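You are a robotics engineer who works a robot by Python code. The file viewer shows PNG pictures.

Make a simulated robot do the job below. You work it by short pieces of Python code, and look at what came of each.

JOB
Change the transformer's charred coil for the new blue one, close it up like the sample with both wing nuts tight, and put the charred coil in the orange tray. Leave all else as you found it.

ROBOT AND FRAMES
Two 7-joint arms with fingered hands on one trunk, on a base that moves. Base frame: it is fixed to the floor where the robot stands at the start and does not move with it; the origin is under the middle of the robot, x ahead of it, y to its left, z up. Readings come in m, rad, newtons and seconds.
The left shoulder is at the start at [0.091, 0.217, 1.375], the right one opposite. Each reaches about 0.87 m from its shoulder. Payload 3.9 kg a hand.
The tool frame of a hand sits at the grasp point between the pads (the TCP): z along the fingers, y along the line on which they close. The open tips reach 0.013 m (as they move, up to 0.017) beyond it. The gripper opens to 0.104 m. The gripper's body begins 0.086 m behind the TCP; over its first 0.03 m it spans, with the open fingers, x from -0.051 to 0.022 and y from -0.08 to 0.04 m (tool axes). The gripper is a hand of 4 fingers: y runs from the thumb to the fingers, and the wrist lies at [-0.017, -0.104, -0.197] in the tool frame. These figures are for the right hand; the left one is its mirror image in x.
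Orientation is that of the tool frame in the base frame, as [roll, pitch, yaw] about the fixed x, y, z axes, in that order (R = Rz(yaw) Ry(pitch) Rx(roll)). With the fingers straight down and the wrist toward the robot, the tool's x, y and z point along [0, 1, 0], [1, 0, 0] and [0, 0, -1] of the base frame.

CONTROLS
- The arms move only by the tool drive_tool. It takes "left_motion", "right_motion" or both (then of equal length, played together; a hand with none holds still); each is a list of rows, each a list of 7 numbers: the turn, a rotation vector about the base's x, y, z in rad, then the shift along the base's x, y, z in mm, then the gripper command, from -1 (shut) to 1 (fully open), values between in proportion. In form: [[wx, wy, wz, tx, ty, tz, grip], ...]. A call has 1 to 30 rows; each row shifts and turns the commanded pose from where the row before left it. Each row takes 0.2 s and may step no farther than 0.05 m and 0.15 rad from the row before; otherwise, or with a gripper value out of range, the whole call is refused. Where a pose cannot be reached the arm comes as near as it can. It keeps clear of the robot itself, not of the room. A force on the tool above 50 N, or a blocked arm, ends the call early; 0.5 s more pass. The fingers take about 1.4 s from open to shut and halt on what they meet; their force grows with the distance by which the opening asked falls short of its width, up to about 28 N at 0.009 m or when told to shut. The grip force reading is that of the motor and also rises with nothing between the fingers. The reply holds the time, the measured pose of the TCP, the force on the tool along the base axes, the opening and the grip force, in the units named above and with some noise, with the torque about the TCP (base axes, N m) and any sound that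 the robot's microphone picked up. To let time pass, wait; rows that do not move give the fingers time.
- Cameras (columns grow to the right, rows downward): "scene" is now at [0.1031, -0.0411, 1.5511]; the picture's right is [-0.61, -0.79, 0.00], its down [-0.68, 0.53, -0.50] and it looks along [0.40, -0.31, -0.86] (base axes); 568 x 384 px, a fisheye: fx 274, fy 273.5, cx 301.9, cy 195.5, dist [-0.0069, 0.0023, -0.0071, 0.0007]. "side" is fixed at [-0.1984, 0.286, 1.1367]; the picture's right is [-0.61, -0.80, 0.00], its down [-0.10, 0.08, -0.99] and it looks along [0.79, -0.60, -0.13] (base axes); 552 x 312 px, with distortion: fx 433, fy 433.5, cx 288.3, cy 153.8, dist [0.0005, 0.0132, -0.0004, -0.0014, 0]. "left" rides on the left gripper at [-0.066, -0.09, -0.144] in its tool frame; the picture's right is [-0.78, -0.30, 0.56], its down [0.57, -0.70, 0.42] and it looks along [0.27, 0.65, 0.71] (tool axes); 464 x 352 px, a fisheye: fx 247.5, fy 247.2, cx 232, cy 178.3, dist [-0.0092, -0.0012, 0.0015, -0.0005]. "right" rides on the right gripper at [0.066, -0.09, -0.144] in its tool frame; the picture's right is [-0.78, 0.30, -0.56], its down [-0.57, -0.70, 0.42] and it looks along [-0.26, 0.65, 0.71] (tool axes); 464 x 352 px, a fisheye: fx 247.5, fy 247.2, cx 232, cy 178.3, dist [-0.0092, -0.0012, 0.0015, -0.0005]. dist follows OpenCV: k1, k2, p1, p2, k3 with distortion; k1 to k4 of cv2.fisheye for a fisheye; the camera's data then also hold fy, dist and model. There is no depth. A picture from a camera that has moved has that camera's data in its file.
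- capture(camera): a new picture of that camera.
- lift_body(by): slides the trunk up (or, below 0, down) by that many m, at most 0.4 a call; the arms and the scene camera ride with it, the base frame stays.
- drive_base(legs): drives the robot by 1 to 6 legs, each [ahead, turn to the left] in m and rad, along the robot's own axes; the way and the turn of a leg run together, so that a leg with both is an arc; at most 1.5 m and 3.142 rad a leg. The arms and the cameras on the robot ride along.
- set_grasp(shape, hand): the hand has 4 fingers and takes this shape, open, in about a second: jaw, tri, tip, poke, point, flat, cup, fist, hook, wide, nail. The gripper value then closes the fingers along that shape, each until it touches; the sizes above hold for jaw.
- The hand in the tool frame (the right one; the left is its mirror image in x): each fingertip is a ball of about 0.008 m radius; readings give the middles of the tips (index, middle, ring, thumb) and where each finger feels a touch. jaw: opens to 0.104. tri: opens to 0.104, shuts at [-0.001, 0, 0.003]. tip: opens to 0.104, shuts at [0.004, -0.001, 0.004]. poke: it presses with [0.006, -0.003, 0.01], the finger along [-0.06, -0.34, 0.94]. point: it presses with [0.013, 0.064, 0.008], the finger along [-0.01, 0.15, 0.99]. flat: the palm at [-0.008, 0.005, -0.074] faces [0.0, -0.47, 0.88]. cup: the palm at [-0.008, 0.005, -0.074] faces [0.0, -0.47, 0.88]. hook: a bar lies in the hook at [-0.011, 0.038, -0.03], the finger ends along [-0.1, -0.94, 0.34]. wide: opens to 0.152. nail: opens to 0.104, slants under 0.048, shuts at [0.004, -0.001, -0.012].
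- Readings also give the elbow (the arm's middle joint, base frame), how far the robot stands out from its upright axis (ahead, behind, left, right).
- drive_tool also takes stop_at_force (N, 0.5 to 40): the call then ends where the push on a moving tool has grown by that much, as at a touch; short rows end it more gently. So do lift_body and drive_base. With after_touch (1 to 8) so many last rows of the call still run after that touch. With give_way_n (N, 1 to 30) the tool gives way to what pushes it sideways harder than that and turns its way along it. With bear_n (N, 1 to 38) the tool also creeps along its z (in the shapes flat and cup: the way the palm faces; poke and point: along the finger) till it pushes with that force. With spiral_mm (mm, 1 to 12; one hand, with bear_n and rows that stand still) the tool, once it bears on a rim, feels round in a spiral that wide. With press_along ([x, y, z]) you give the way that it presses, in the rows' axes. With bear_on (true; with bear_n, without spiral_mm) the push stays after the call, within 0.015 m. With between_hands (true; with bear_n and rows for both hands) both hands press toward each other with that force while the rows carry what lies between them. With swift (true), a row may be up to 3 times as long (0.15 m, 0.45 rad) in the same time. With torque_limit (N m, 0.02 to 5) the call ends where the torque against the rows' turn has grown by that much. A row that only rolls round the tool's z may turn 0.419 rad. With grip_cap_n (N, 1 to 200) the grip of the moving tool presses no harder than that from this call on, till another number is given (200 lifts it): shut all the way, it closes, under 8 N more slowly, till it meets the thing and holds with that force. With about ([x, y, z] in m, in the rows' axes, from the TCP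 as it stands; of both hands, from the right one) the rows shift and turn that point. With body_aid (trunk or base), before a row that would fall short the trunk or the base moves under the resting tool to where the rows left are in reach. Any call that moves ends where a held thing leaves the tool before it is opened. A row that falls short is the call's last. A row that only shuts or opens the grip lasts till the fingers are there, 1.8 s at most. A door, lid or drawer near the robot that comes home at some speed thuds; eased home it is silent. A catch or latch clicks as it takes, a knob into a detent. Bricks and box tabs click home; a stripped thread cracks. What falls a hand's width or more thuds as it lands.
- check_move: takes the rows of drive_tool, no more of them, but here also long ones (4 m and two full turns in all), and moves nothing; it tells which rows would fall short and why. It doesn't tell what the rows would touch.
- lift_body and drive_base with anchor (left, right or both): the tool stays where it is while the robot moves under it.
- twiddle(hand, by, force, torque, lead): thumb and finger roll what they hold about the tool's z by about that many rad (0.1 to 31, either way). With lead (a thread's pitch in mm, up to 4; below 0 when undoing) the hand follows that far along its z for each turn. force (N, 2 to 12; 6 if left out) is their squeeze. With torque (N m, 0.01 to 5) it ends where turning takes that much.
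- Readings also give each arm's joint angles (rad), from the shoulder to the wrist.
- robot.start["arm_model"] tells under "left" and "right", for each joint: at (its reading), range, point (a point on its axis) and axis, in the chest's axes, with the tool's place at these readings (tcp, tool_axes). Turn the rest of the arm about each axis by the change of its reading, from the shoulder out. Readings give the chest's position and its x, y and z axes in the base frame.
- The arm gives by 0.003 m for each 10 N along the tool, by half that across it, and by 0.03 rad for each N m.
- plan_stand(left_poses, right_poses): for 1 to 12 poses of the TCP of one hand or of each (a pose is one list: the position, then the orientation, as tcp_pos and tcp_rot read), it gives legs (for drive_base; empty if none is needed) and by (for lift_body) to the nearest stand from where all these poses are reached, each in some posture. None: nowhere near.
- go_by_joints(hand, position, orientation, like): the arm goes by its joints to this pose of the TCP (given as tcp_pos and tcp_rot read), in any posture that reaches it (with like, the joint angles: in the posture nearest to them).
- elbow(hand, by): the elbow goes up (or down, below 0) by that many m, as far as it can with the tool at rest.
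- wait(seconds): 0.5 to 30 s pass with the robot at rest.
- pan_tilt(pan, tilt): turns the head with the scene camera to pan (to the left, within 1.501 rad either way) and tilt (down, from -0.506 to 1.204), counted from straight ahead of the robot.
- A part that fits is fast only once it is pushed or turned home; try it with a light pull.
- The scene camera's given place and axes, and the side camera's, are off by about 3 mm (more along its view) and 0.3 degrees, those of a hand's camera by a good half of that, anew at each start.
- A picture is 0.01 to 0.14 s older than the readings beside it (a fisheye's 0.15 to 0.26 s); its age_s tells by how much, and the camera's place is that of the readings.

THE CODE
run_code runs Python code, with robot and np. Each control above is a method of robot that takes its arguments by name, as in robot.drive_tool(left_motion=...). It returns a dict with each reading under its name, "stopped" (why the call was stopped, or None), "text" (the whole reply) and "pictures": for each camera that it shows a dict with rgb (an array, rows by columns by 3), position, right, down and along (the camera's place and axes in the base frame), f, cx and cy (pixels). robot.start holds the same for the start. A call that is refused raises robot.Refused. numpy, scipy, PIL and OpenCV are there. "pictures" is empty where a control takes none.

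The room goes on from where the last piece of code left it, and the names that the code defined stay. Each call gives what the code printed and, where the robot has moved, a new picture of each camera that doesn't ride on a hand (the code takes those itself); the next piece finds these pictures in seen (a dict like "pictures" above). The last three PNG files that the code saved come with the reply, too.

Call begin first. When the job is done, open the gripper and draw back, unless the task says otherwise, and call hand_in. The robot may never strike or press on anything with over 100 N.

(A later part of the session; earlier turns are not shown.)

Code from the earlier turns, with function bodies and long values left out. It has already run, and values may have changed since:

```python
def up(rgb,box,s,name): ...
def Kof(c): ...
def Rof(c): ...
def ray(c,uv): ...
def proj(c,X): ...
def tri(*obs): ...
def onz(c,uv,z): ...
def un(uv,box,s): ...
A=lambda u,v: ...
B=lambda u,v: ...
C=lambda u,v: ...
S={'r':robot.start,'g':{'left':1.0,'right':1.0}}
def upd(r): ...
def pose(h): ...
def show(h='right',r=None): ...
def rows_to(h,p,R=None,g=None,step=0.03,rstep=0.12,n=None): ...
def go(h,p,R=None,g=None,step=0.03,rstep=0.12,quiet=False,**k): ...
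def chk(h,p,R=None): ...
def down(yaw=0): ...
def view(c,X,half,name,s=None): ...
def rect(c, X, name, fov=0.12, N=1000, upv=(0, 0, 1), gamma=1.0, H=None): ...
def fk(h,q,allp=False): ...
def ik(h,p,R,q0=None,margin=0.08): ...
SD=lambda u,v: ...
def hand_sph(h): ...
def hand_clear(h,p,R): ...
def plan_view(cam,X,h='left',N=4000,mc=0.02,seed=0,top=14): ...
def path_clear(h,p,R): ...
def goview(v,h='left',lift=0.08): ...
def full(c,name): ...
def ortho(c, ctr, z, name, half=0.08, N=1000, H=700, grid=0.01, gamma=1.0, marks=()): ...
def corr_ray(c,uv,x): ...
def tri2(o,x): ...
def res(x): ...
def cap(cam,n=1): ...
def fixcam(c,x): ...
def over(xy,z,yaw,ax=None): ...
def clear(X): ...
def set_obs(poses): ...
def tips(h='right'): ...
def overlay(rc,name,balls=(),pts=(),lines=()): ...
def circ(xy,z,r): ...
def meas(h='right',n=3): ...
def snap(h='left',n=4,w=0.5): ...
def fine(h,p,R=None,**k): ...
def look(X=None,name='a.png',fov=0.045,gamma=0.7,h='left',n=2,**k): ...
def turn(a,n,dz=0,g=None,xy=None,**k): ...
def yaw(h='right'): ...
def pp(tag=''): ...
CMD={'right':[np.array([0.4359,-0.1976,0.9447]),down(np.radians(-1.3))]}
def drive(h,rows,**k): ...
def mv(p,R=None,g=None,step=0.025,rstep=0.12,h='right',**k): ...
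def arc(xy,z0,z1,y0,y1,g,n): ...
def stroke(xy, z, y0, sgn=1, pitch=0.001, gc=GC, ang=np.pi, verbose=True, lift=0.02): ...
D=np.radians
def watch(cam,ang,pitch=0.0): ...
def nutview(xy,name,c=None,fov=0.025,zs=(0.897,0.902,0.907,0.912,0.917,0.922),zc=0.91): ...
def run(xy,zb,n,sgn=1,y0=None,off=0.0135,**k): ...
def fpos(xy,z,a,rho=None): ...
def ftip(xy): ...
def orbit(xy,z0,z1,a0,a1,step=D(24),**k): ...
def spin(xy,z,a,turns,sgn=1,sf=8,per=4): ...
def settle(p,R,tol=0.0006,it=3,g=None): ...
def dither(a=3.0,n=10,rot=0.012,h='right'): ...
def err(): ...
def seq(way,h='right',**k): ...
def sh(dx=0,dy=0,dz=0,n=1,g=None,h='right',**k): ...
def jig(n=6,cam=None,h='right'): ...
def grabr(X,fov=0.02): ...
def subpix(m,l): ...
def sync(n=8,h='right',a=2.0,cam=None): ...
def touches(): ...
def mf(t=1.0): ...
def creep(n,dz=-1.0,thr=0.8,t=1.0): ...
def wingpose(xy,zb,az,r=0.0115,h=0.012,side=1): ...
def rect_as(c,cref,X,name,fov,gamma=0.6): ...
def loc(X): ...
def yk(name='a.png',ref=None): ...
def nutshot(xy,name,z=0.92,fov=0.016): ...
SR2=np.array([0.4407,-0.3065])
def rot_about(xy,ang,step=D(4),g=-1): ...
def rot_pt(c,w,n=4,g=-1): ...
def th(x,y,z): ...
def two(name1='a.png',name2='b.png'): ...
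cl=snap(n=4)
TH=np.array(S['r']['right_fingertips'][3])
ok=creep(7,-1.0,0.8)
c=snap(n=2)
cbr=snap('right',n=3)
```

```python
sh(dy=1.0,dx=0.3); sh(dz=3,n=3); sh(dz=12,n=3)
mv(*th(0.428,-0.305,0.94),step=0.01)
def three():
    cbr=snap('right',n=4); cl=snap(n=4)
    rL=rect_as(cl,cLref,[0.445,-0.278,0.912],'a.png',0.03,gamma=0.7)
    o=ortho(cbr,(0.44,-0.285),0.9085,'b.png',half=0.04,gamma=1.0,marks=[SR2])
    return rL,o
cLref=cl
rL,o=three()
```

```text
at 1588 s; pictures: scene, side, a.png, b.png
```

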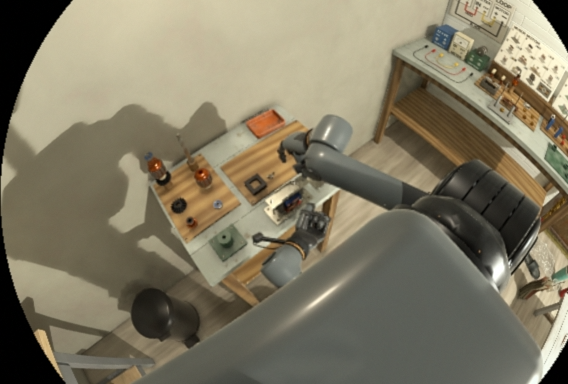

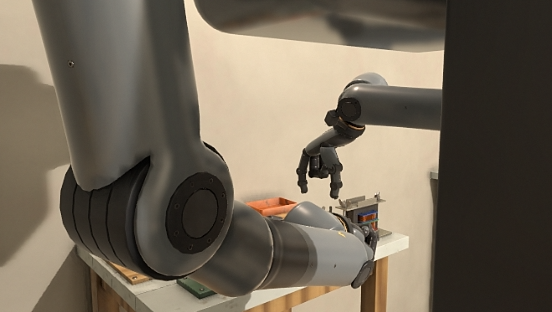

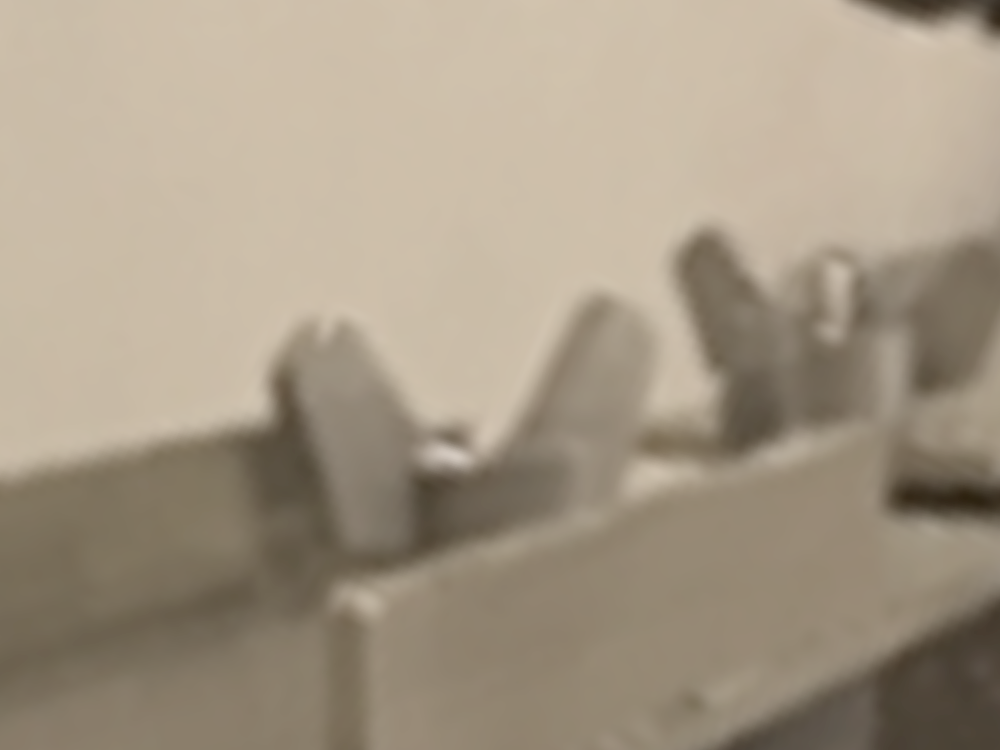

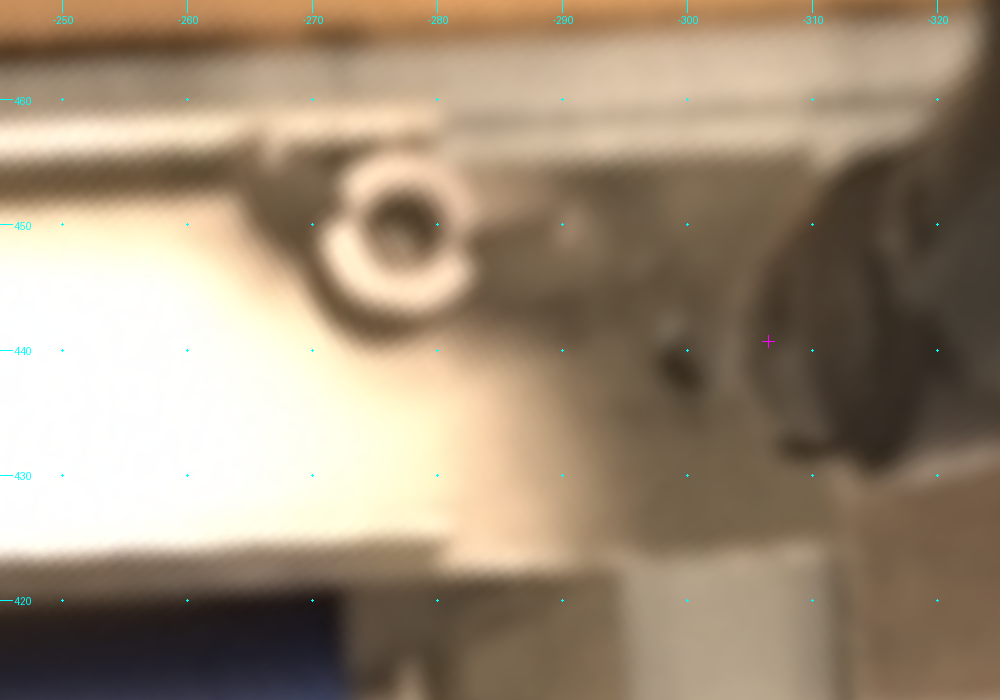

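```python
NR=np.array([0.4485,-0.279]); azR=D(77)
GP=-0.78
p,R=wingpose(NR,0.897,azR,r=0.012,h=0.0125,side=-1)
mv(CMD['right'][0]+[0,0,0.005],g=GP,step=0.01); seq([(None,None,GP,1)])
mv(p+[0,0,0.03],R,GP,step=0.015,rstep=0.08)
print(sync(6)); mv(p+[0,0,0.017],R,GP,step=0.005)
meas(); pp(); print(tips(),S['r']['right_fingertips'])
rL,o=three()
```

```text
(array([-0.2 ,  0.33, -0.57]), array([0.32, 0.43, 0.64]), array([ 0.8,  1.5, -1. ]))
 [ 444.2 -293.5  930.8] yaw -37.1 tilt [-2.  2.] F [ 0.7 -0.   0. ] Tz 0.0 gap 0.0107 gf 0.0 chest z 1.3496
[[ 0.46   -0.2951  0.9261]
 [ 0.4341 -0.2996  0.9768]
 [ 0.4206 -0.3133  0.9847]
 [ 0.4323 -0.285   0.928 ]] [[ 0.0082  0.0136  0.0046]
 [-0.011  -0.0045 -0.046 ]
 [-0.03   -0.007  -0.0539]
 [-0.0004 -0.0146  0.0028]]
at 1606 s; pictures: scene, side, a.png, b.png
```

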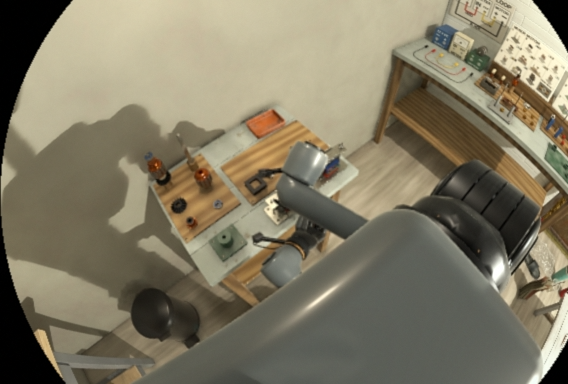

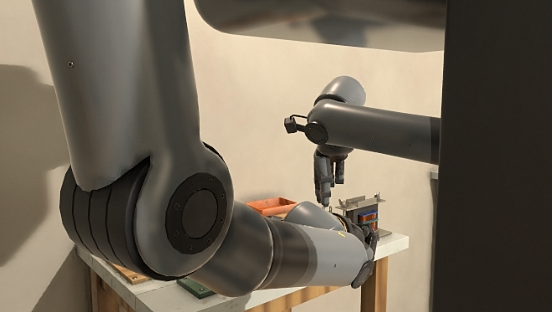

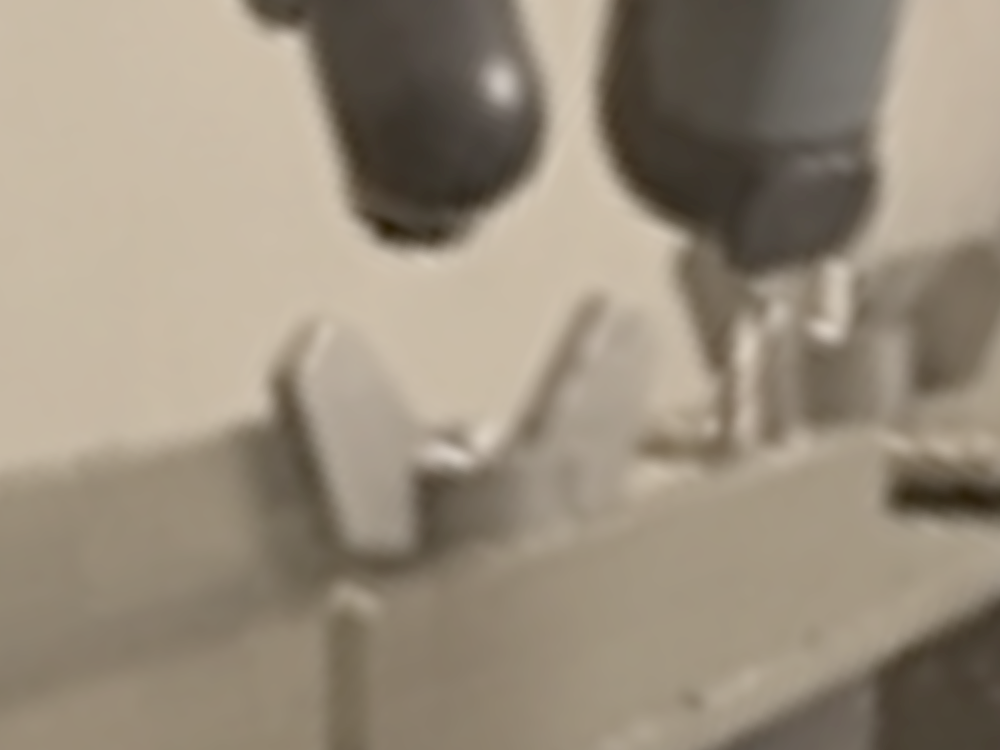

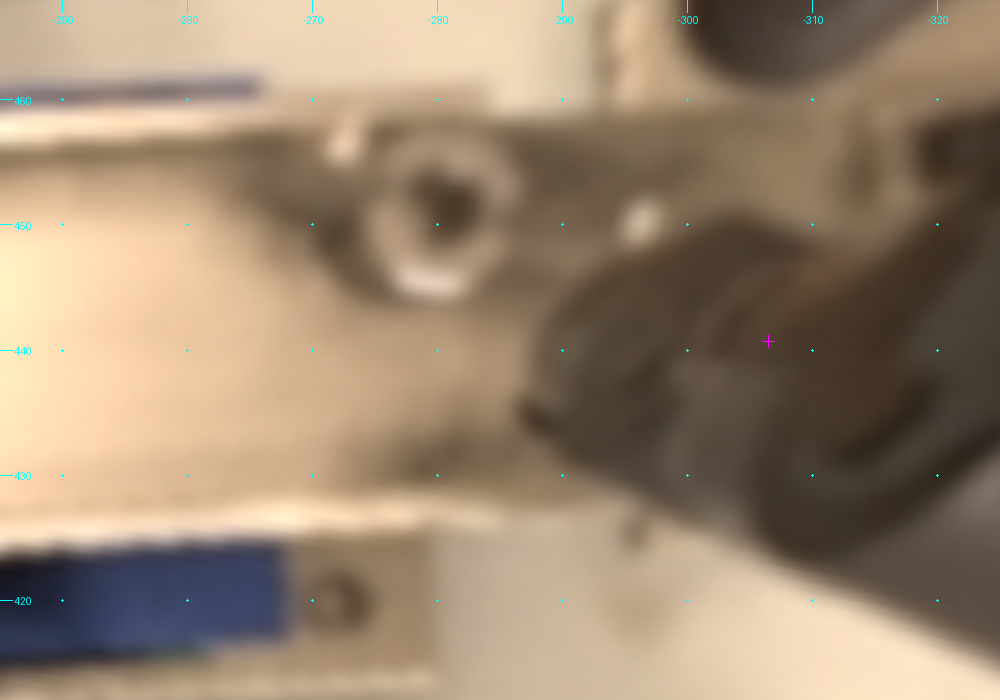

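```python
p,R=wingpose(NR,0.897,azR,r=0.0125,h=0.0125,side=-1)
mv(p+[0,0,0.017],R,GP)
r=mv(p+[0,0,0.005],R,GP,step=0.002,stop_at_force=2.5); print(r['stopped'],touches())
if not r['stopped']:
    ok=creep(5,-1.0,0.7)
meas(); pp(); print(tips(),touches())
rL,o=three()
```

```text
None [None, None, None, None]
  cmd z 917.0 meas 916.7 [0.35 0.1  0.3 ]
  cmd z 916.0 meas 916.7 [ 0.18 -0.12  0.12]
  cmd z 915.0 meas 914.5 [ 0.23 -0.18  0.43]
  cmd z 914.0 meas 914.1 [1.04 0.03 0.73]
 [ 444.6 -294.4  914.2] yaw -37.1 tilt [-2.  2.] F [ 0.6 -0.4  1.4] Tz 0.007 gap 0.011 gf 0.2 chest z 1.3496
[[ 0.4604 -0.296   0.9096]
 [ 0.4345 -0.3005  0.9602]
 [ 0.421  -0.3142  0.9681]
 [ 0.4324 -0.2855  0.9111]] [None, None, None, array([-0.0041, -0.0219,  0.0058])]
at 1621 s; pictures: scene, side, a.png, b.png
```

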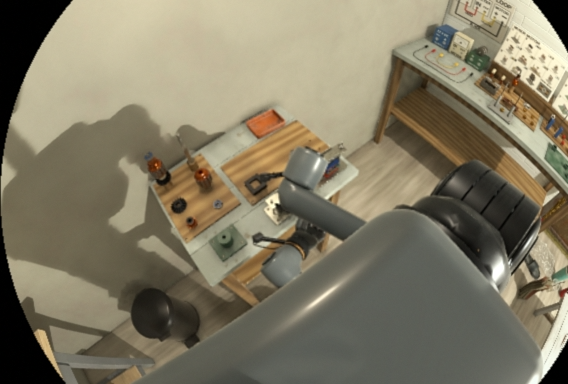

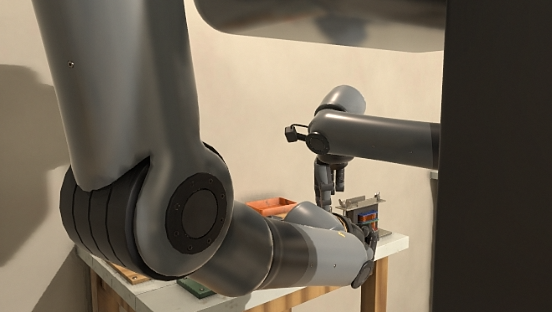

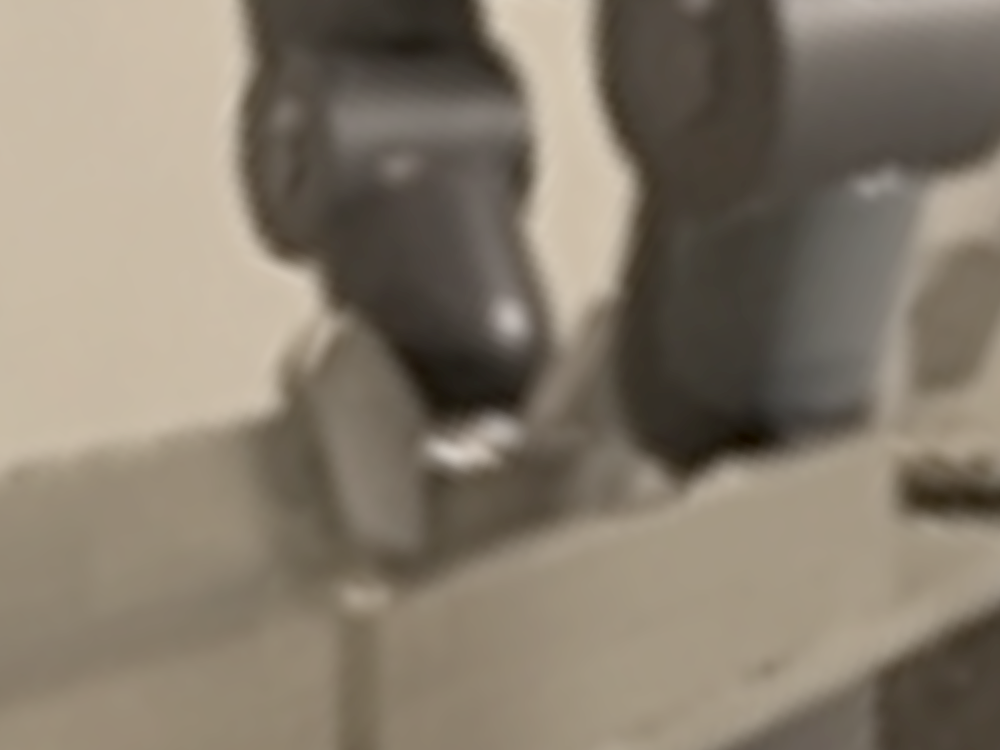

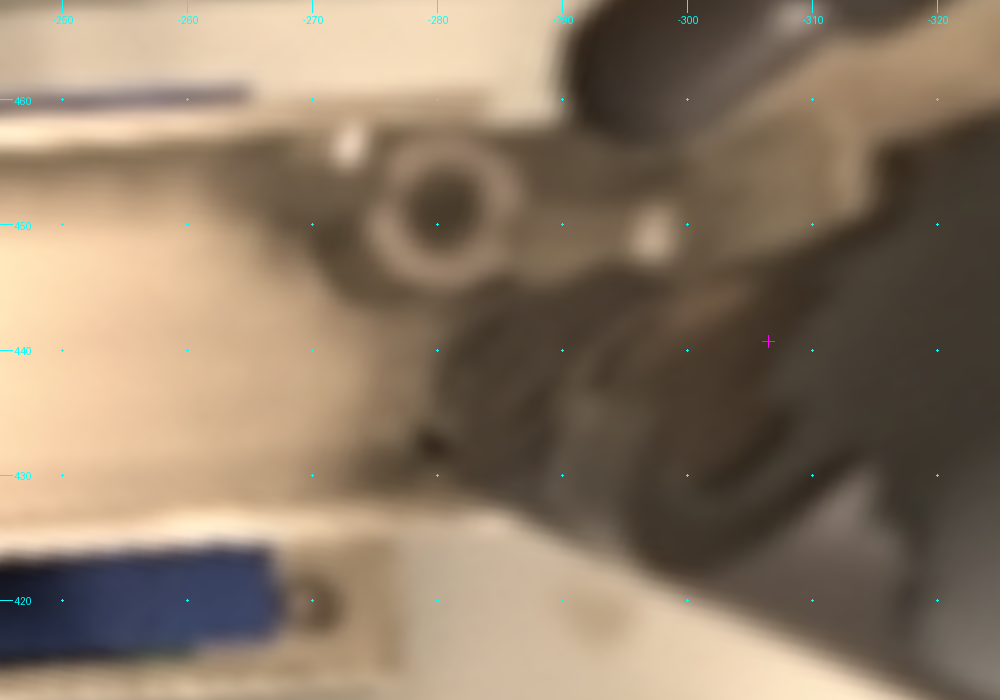

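```python
sh(dx=1.0,dy=-0.2); sh(dz=-1.0); print(mf(1.0),touches())
seq([(None,None,-1,1)],grip_cap_n=7)
seq([(None,None,-1,3)])
meas(); pp(); print(S['r']['right_fingertips'],touches())
rL,o=three()
```

```text
[ 0.73 -0.53  0.45] [None, None, None, array([-0.0044, -0.0215,  0.0049])]
 [ 444.3 -295.8  913.5] yaw -37.1 tilt [-2.  2.] F [ 0.1 -0.1 -0.2] Tz -0.007 gap 0.0 gf 2.8 chest z 1.3496
[[ 0.0067  0.0014  0.0035]
 [-0.0114 -0.0042 -0.0523]
 [-0.0299 -0.0062 -0.0594]
 [-0.0013 -0.0111  0.0023]] [array([ 0.0048, -0.0013,  0.0041]), None, None, array([ 0.0029, -0.0061,  0.0044])]
at 1632 s; pictures: scene, side, a.png, b.png
```

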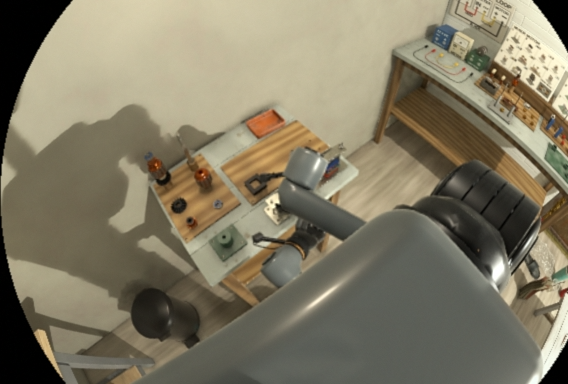

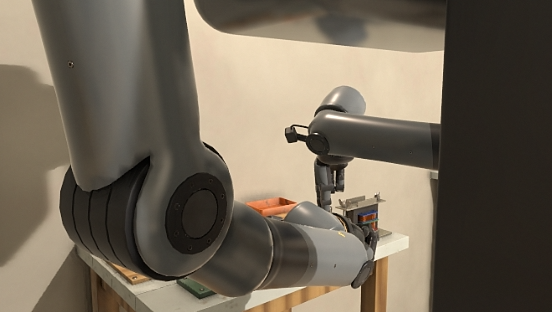

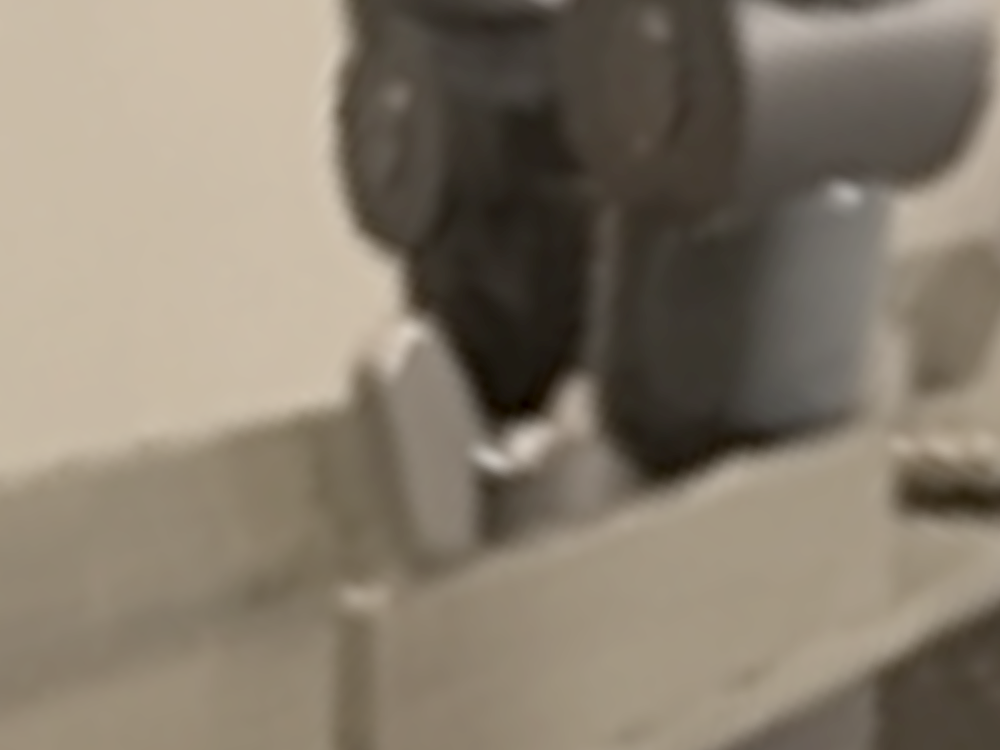

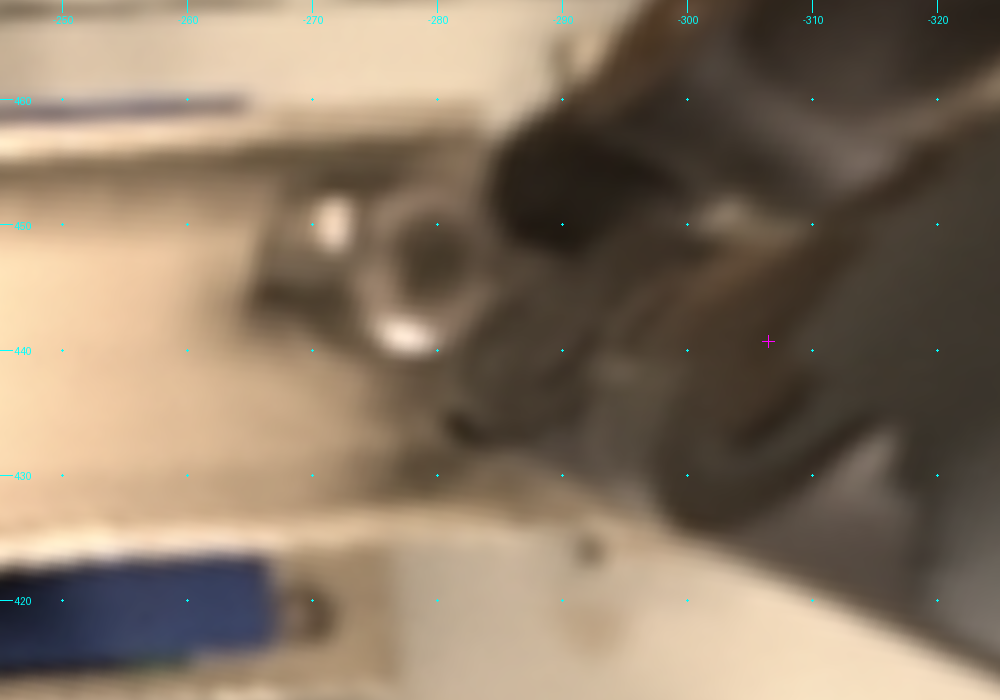

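```python
p0,R0=CMD['right']
pin=p0+R0.apply([0.0038,-0.0037,0.004]); print(pin)
az_now=D(85); hub=pin[:2]+0.0115*np.array([np.cos(az_now),np.sin(az_now)]); print(hub)
sh(dz=0.8,n=2)
tgt=np.array([0.4405,-0.2815]); d=tgt-hub
print(d)
sh(dx=d[0]*500,dy=0,n=2)
rot_about(hub+[d[0]/2,0],D(10),step=D(2.5))
sh(dx=d[0]*500,dy=d[1]*1000,n=3)
sh(dz=-0.8,n=2)
meas(); pp(); print(S['r']['right_fingertips'],touches())
rL,o=three()
```

```text
[ 0.4443 -0.2892  0.909 ]
[ 0.4453 -0.2777]
[-0.0048 -0.0038]
 [ 441.8 -297.7  913.2] yaw -27.0 tilt [-2. -2.] F [ 0.  -0.4  0.2] Tz -0.01 gap 0.0 gf 2.8 chest z 1.3496
[[ 0.0067  0.0014  0.0035]
 [-0.0114 -0.0042 -0.0523]
 [-0.0299 -0.0062 -0.0594]
 [-0.0013 -0.0111  0.0023]] [array([ 0.0037, -0.0022,  0.0038]), None, None, array([ 0.0027, -0.0064,  0.0039])]
at 1642 s; pictures: scene, side, a.png, b.png
```

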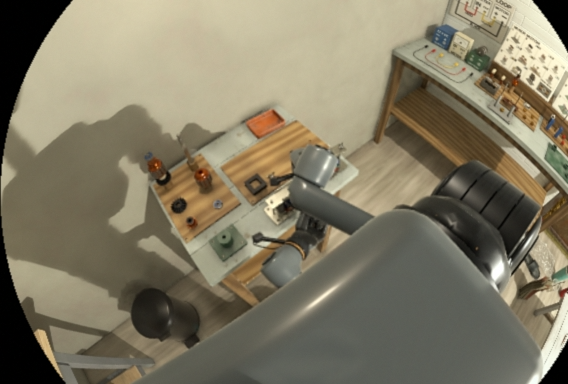

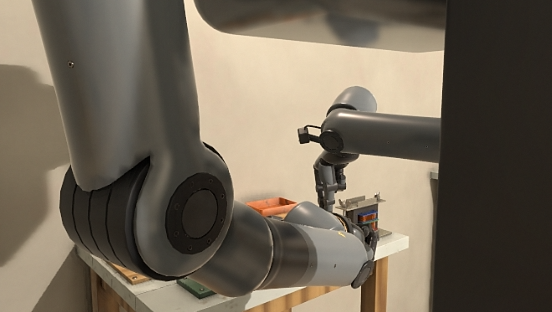

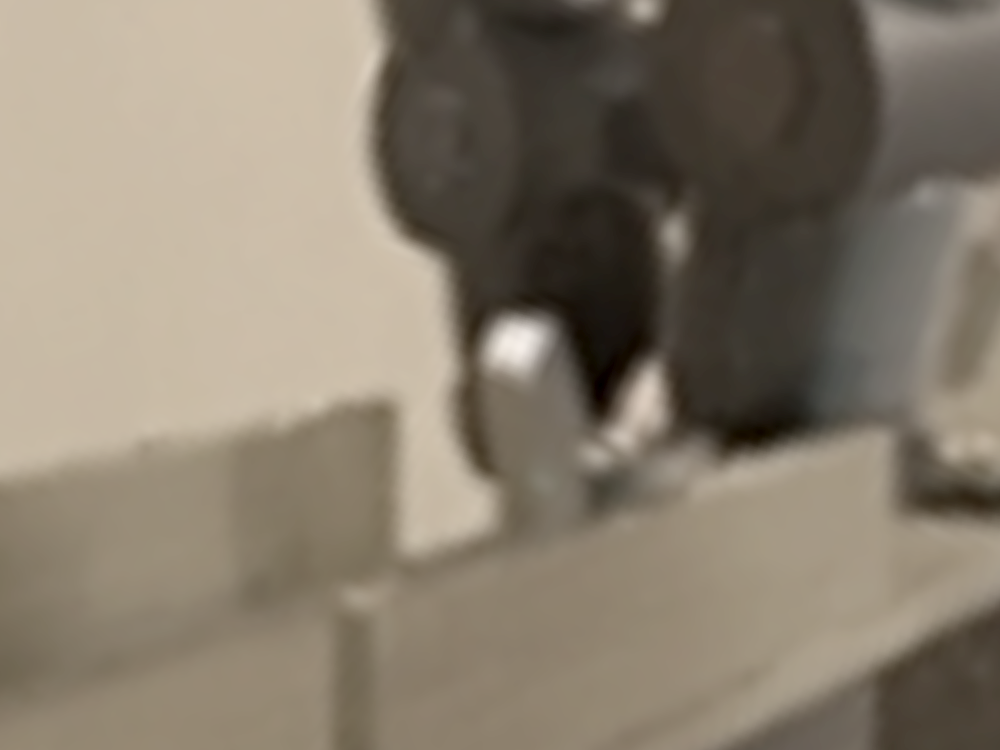

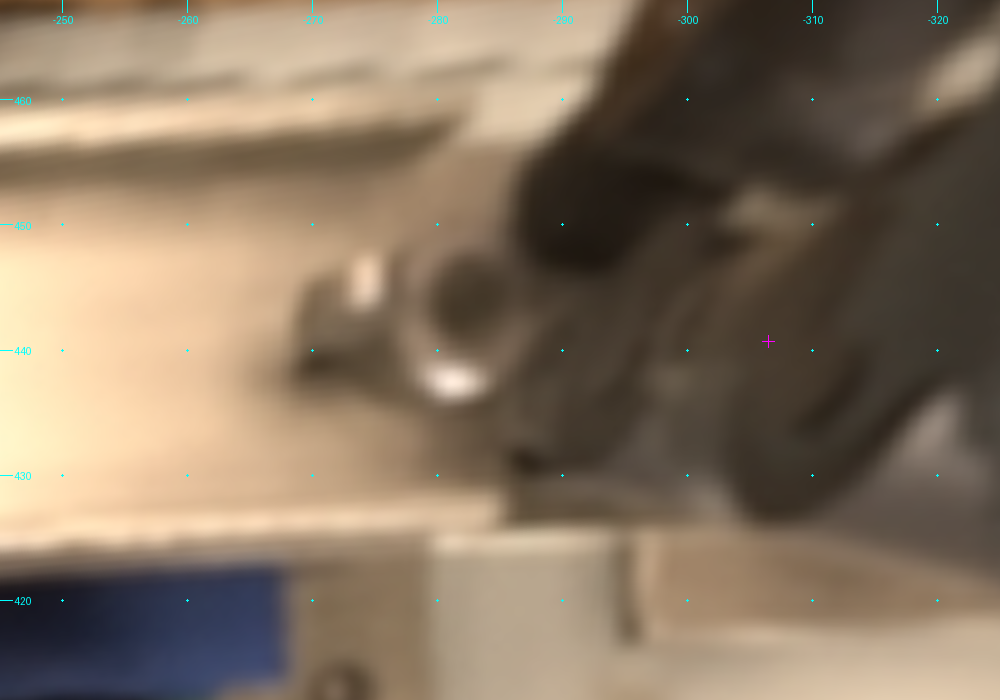

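```python
seq([(None,None,GP,2)]); print(touches())
sh(dz=20,n=5)
seq([(None,None,-1,2)],grip_cap_n=7); meas(); print('empty shut',S['r']['right_fingertips'],touches()); pp()
seq([(None,None,GP,2)])
sh(dy=-15,dz=8,n=3)
rL,o=three()
```

```text
[None, None, None, array([ 0.0038, -0.0229,  0.0045])]
empty shut [[ 0.0067  0.0045  0.0041]
 [-0.0108 -0.0038 -0.0523]
 [-0.0304 -0.0055 -0.0599]
 [-0.0006 -0.0058  0.0032]] [None, None, None, None]
 [ 442.6 -298.6  933.3] yaw -27.0 tilt [-2. -2.] F [-0.   0.1  0.2] Tz -0.01 gap 0.0 gf 7.2 chest z 1.35
at 1655 s; pictures: scene, side, a.png, b.png
```

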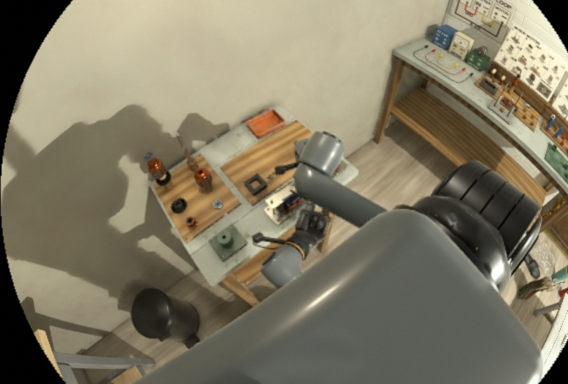

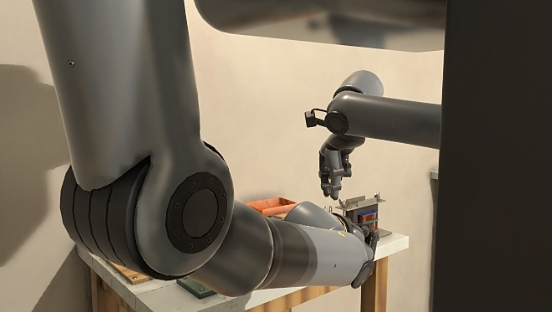

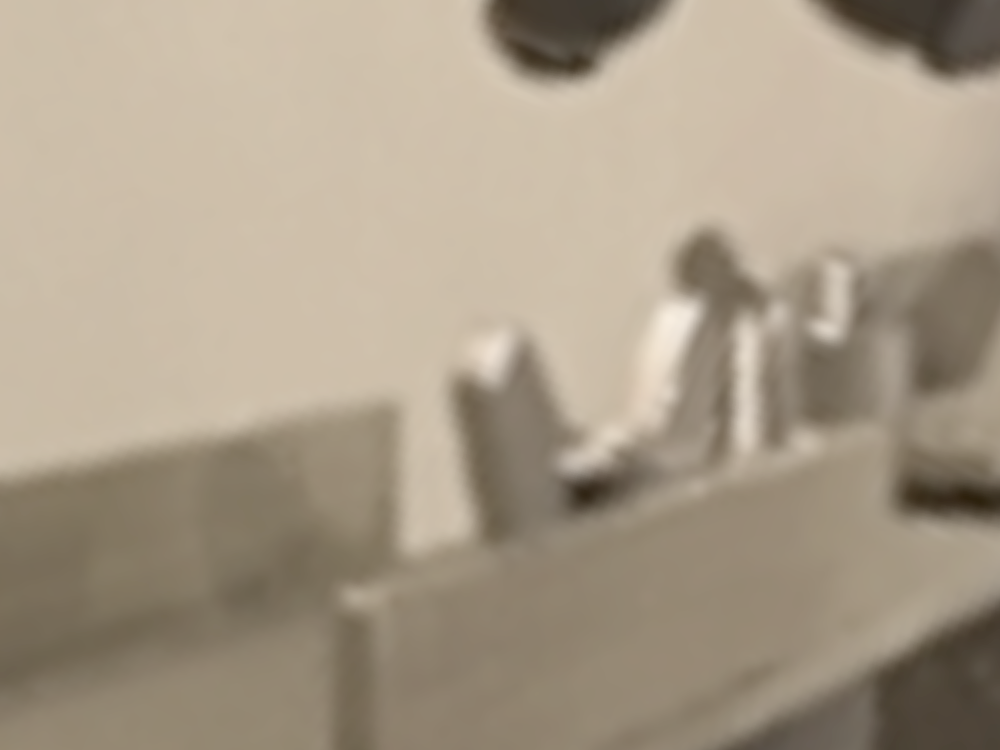

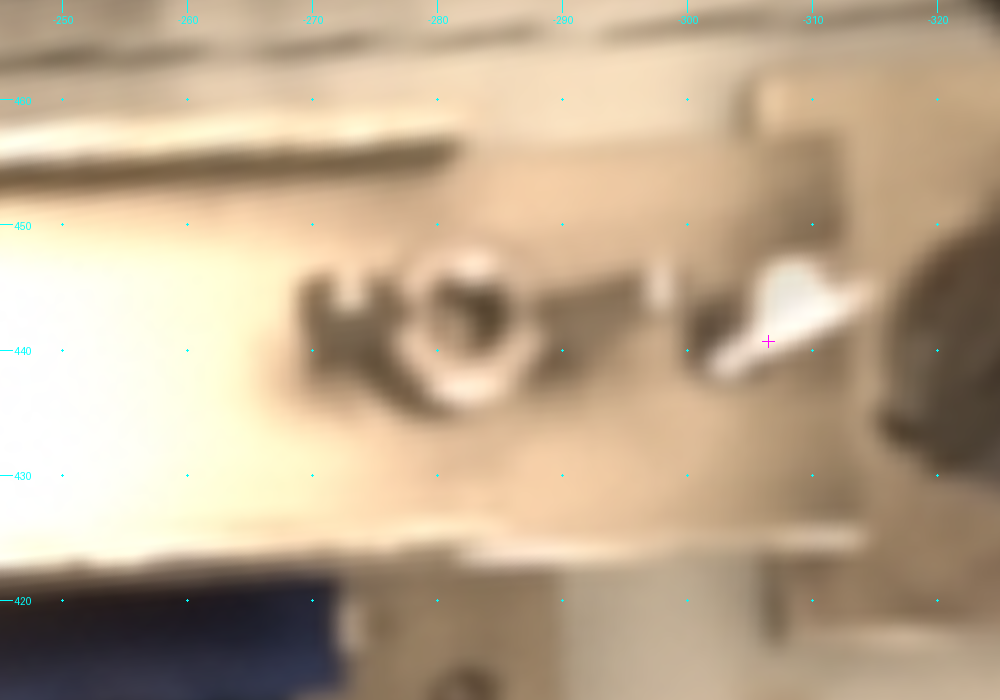

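```python
NR=np.array([0.4405,-0.2813]); azR=D(90); GP=-0.85
p,R=wingpose(NR,0.897,azR,r=0.0125,h=0.0125,side=-1)
seq([(None,None,GP,2)])
mv(p+[0,0,0.022],R,GP,step=0.008)
print(sync(6)); mv(p+[0,0,0.017],R,GP,step=0.005)
r=mv(p+[0,0,0.004],R,GP,step=0.002,stop_at_force=2.5); print(r['stopped'],touches())
if not r['stopped']:
    ok=creep(4,-1.0,0.6)
meas(); pp(); print(tips(),touches(),S['r']['right_fingertips'])
rL,o=three()
```

```text
(array([-0.4 , -0.38,  0.15]), array([0.57, 0.36, 0.7 ]), array([-3.7,  2.6, -1. ]))
None [None, None, None, None]
  cmd z 916.0 meas 916.7 [-0.11  0.04 -0.08]
  cmd z 915.0 meas 915.2 [-0.05  0.07  0.19]
  cmd z 914.0 meas 914.3 [ 0.42 -0.51  0.05]
  cmd z 913.0 meas 913.2 [ 0.14 -0.92  0.82]
 [ 439.9 -297.4  913.1] yaw -24.1 tilt [-3. -3.] F [ 0.4 -1.6  0.6] Tz 0.027 gap 0.0071 gf 0.0 chest z 1.35
[[ 0.4531 -0.2942  0.908 ]
 [ 0.4319 -0.3053  0.9595]
 [ 0.4216 -0.3217  0.9669]
 [ 0.4284 -0.2916  0.9105]] [None, None, None, array([ 0.0057, -0.0193,  0.0043])] [[ 0.0083  0.0108  0.005 ]
 [-0.0107 -0.0042 -0.0464]
 [-0.0299 -0.0069 -0.0537]
 [ 0.0006 -0.0128  0.0026]]
at 1680 s; pictures: scene, side, a.png, b.png
```

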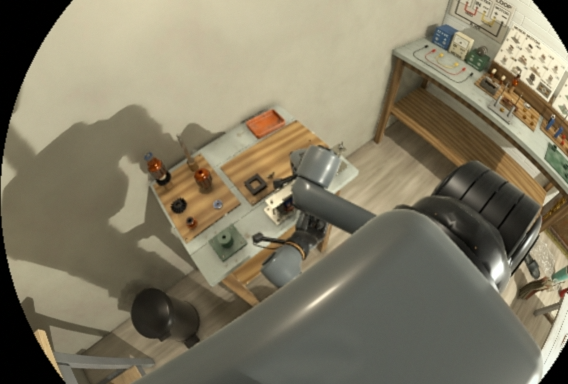

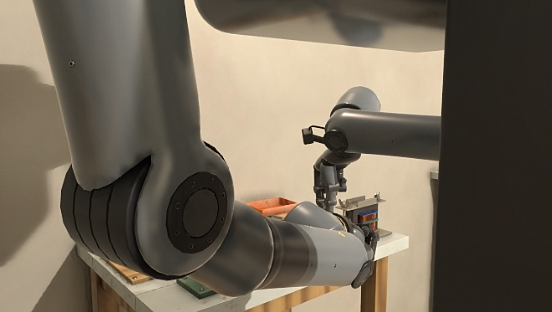

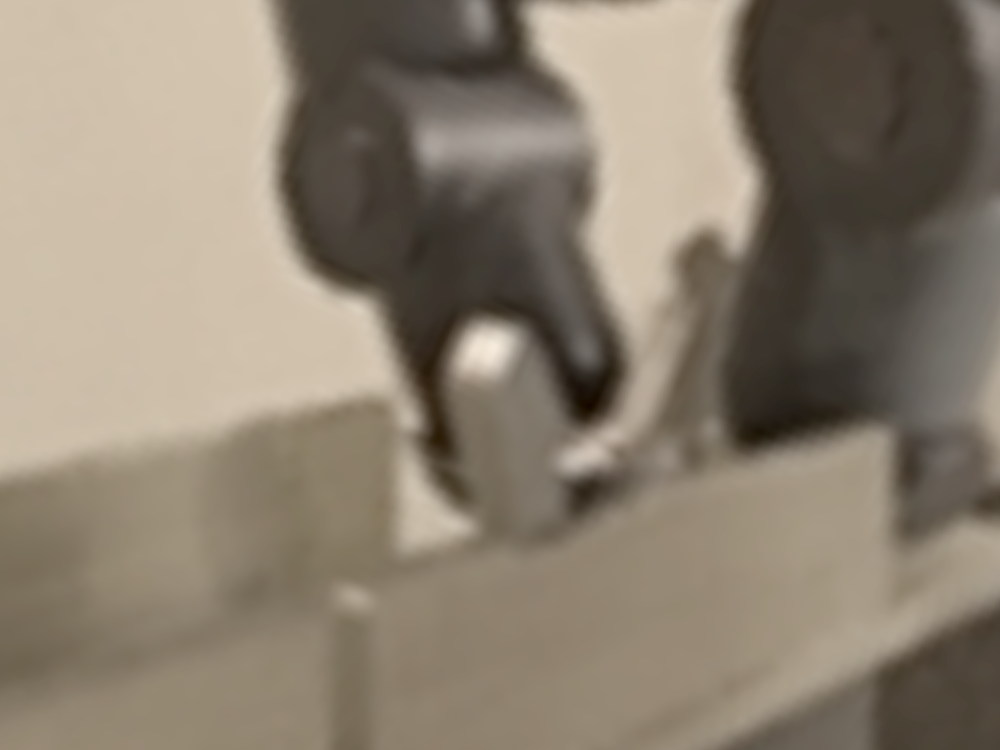

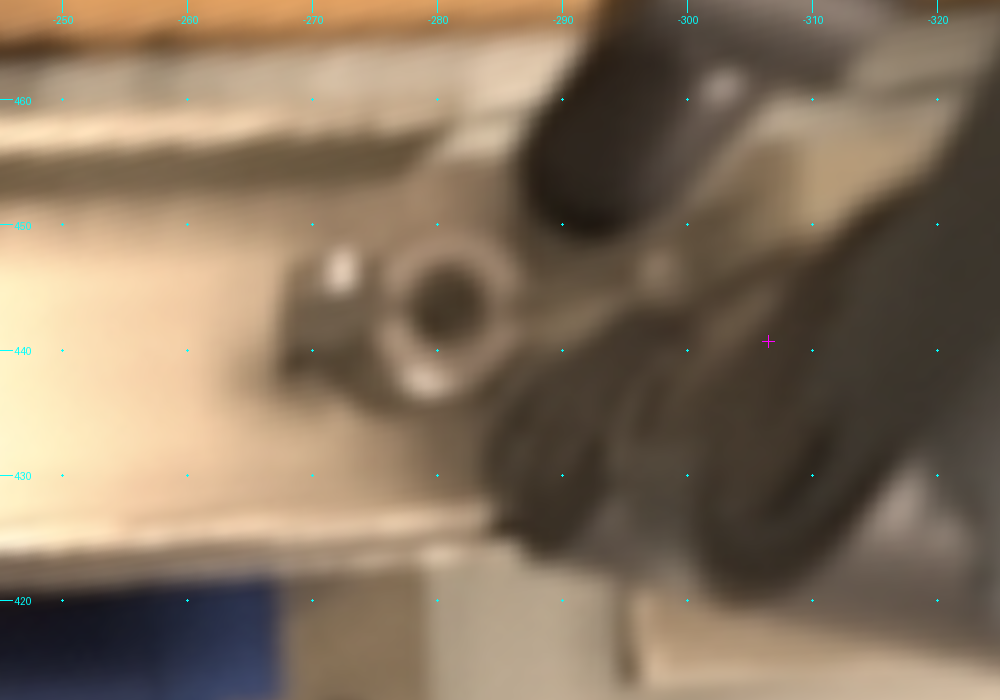

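```python
sh(dx=1.0,dy=-0.6); print(mf(1.0),touches())
if touches()[3] is not None:
    sh(dx=0.5,dy=-0.4); print(mf(1.0),touches())
seq([(None,None,-1,1)],grip_cap_n=7)
seq([(None,None,-1,3)])
meas(); pp(); print(S['r']['right_fingertips'],touches())
rL,o=three()
```

```text
[ 0.32 -0.82  0.75] [None, None, None, array([ 0.0055, -0.0203,  0.0037])]
[-0.31 -0.17 -0.1 ] [None, None, None, None]
 [ 441.7 -297.8  913.1] yaw -24.1 tilt [-2. -3.] F [-0.1 -0.2 -0.3] Tz 0.01 gap 0.0001 gf 7.1 chest z 1.35
[[ 0.0075  0.0038  0.0039]
 [-0.0104 -0.0021 -0.0569]
 [-0.031  -0.005  -0.0639]
 [-0.0022 -0.008   0.0011]] [array([0.0041, 0.0002, 0.0035]), None, None, array([ 0.0018, -0.0029,  0.0029])]
at 1691 s; pictures: scene, side, a.png, b.png
```

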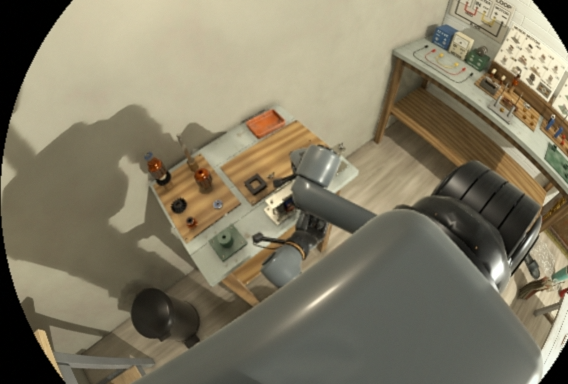

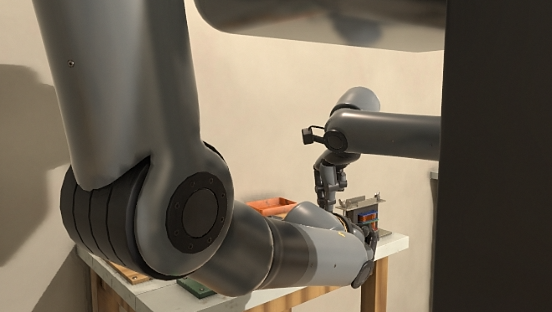

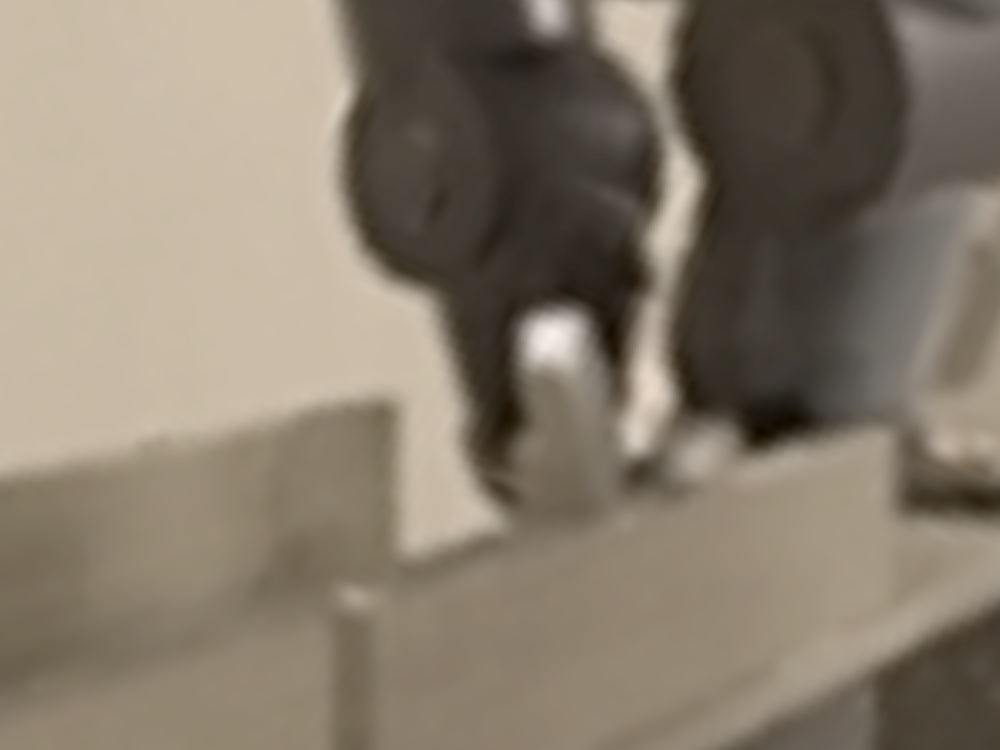

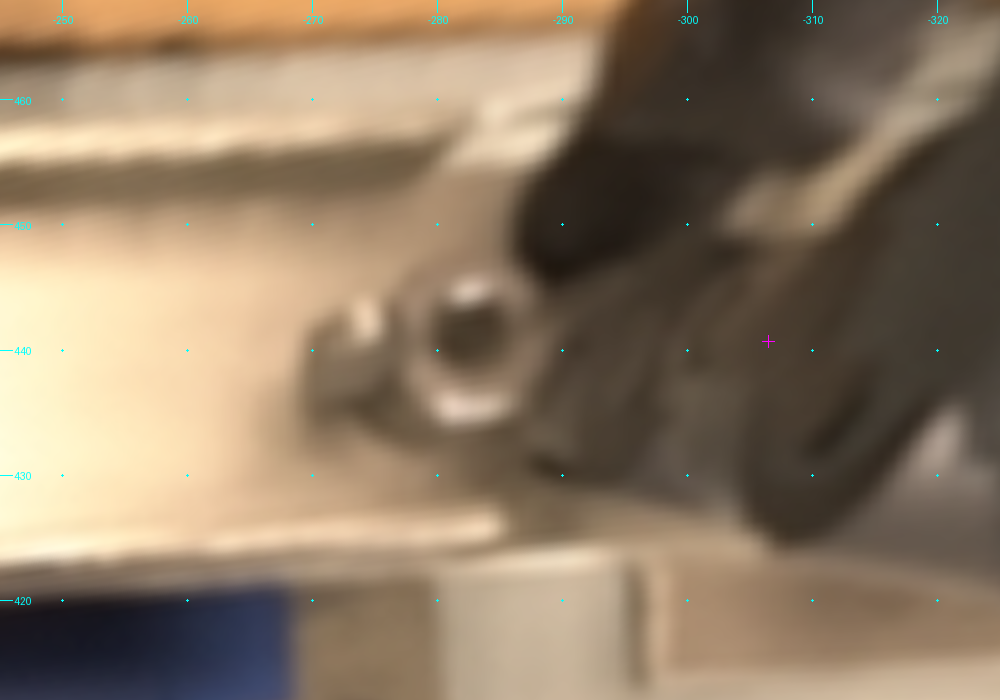

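```python
PK=(CMD['right'][0].copy(),CMD['right'][1])
sh(dz=3,n=3); meas(); pp()
c=snap(n=3); rect_as(c,cLref,[0.445,-0.278,0.912],'a.png',0.03,gamma=0.7)
if S['r']['right_gripper_force']>5:
    sh(dz=18,n=9); meas(); pp(); print(S['r']['right_fingertips'],touches())
    c=snap(n=3); rect_as(c,cLref,[0.445,-0.278,0.922],'b.png',0.03,gamma=0.7)
    cbr=snap('right',n=4); o=ortho(cbr,(0.44,-0.285),0.926,'c.png',half=0.04,gamma=1.0,marks=[SR2])
```

```text
[ 440.6 -299.2  915.5] yaw -24.1 tilt [-2. -3.] F [-0.2  0.2 -0.6] Tz -0.003 gap 0.0001 gf 7.0 chest z 1.35
 [ 440.6 -298.1  934.6] yaw -24.1 tilt [-2. -3.] F [ 0.3 -0.7 -0.4] Tz 0.013 gap 0.0001 gf 6.1 chest z 1.35
[[ 0.0075  0.0038  0.0039]
 [-0.0104 -0.0021 -0.0569]
 [-0.0301 -0.0042 -0.0657]
 [-0.0008 -0.0084  0.002 ]] [array([ 0.0045, -0.0009,  0.0034]), None, None, array([ 0.0028, -0.0033,  0.0034])]
at 1704 s; pictures: scene, side, a.png, b.png, c.png
```

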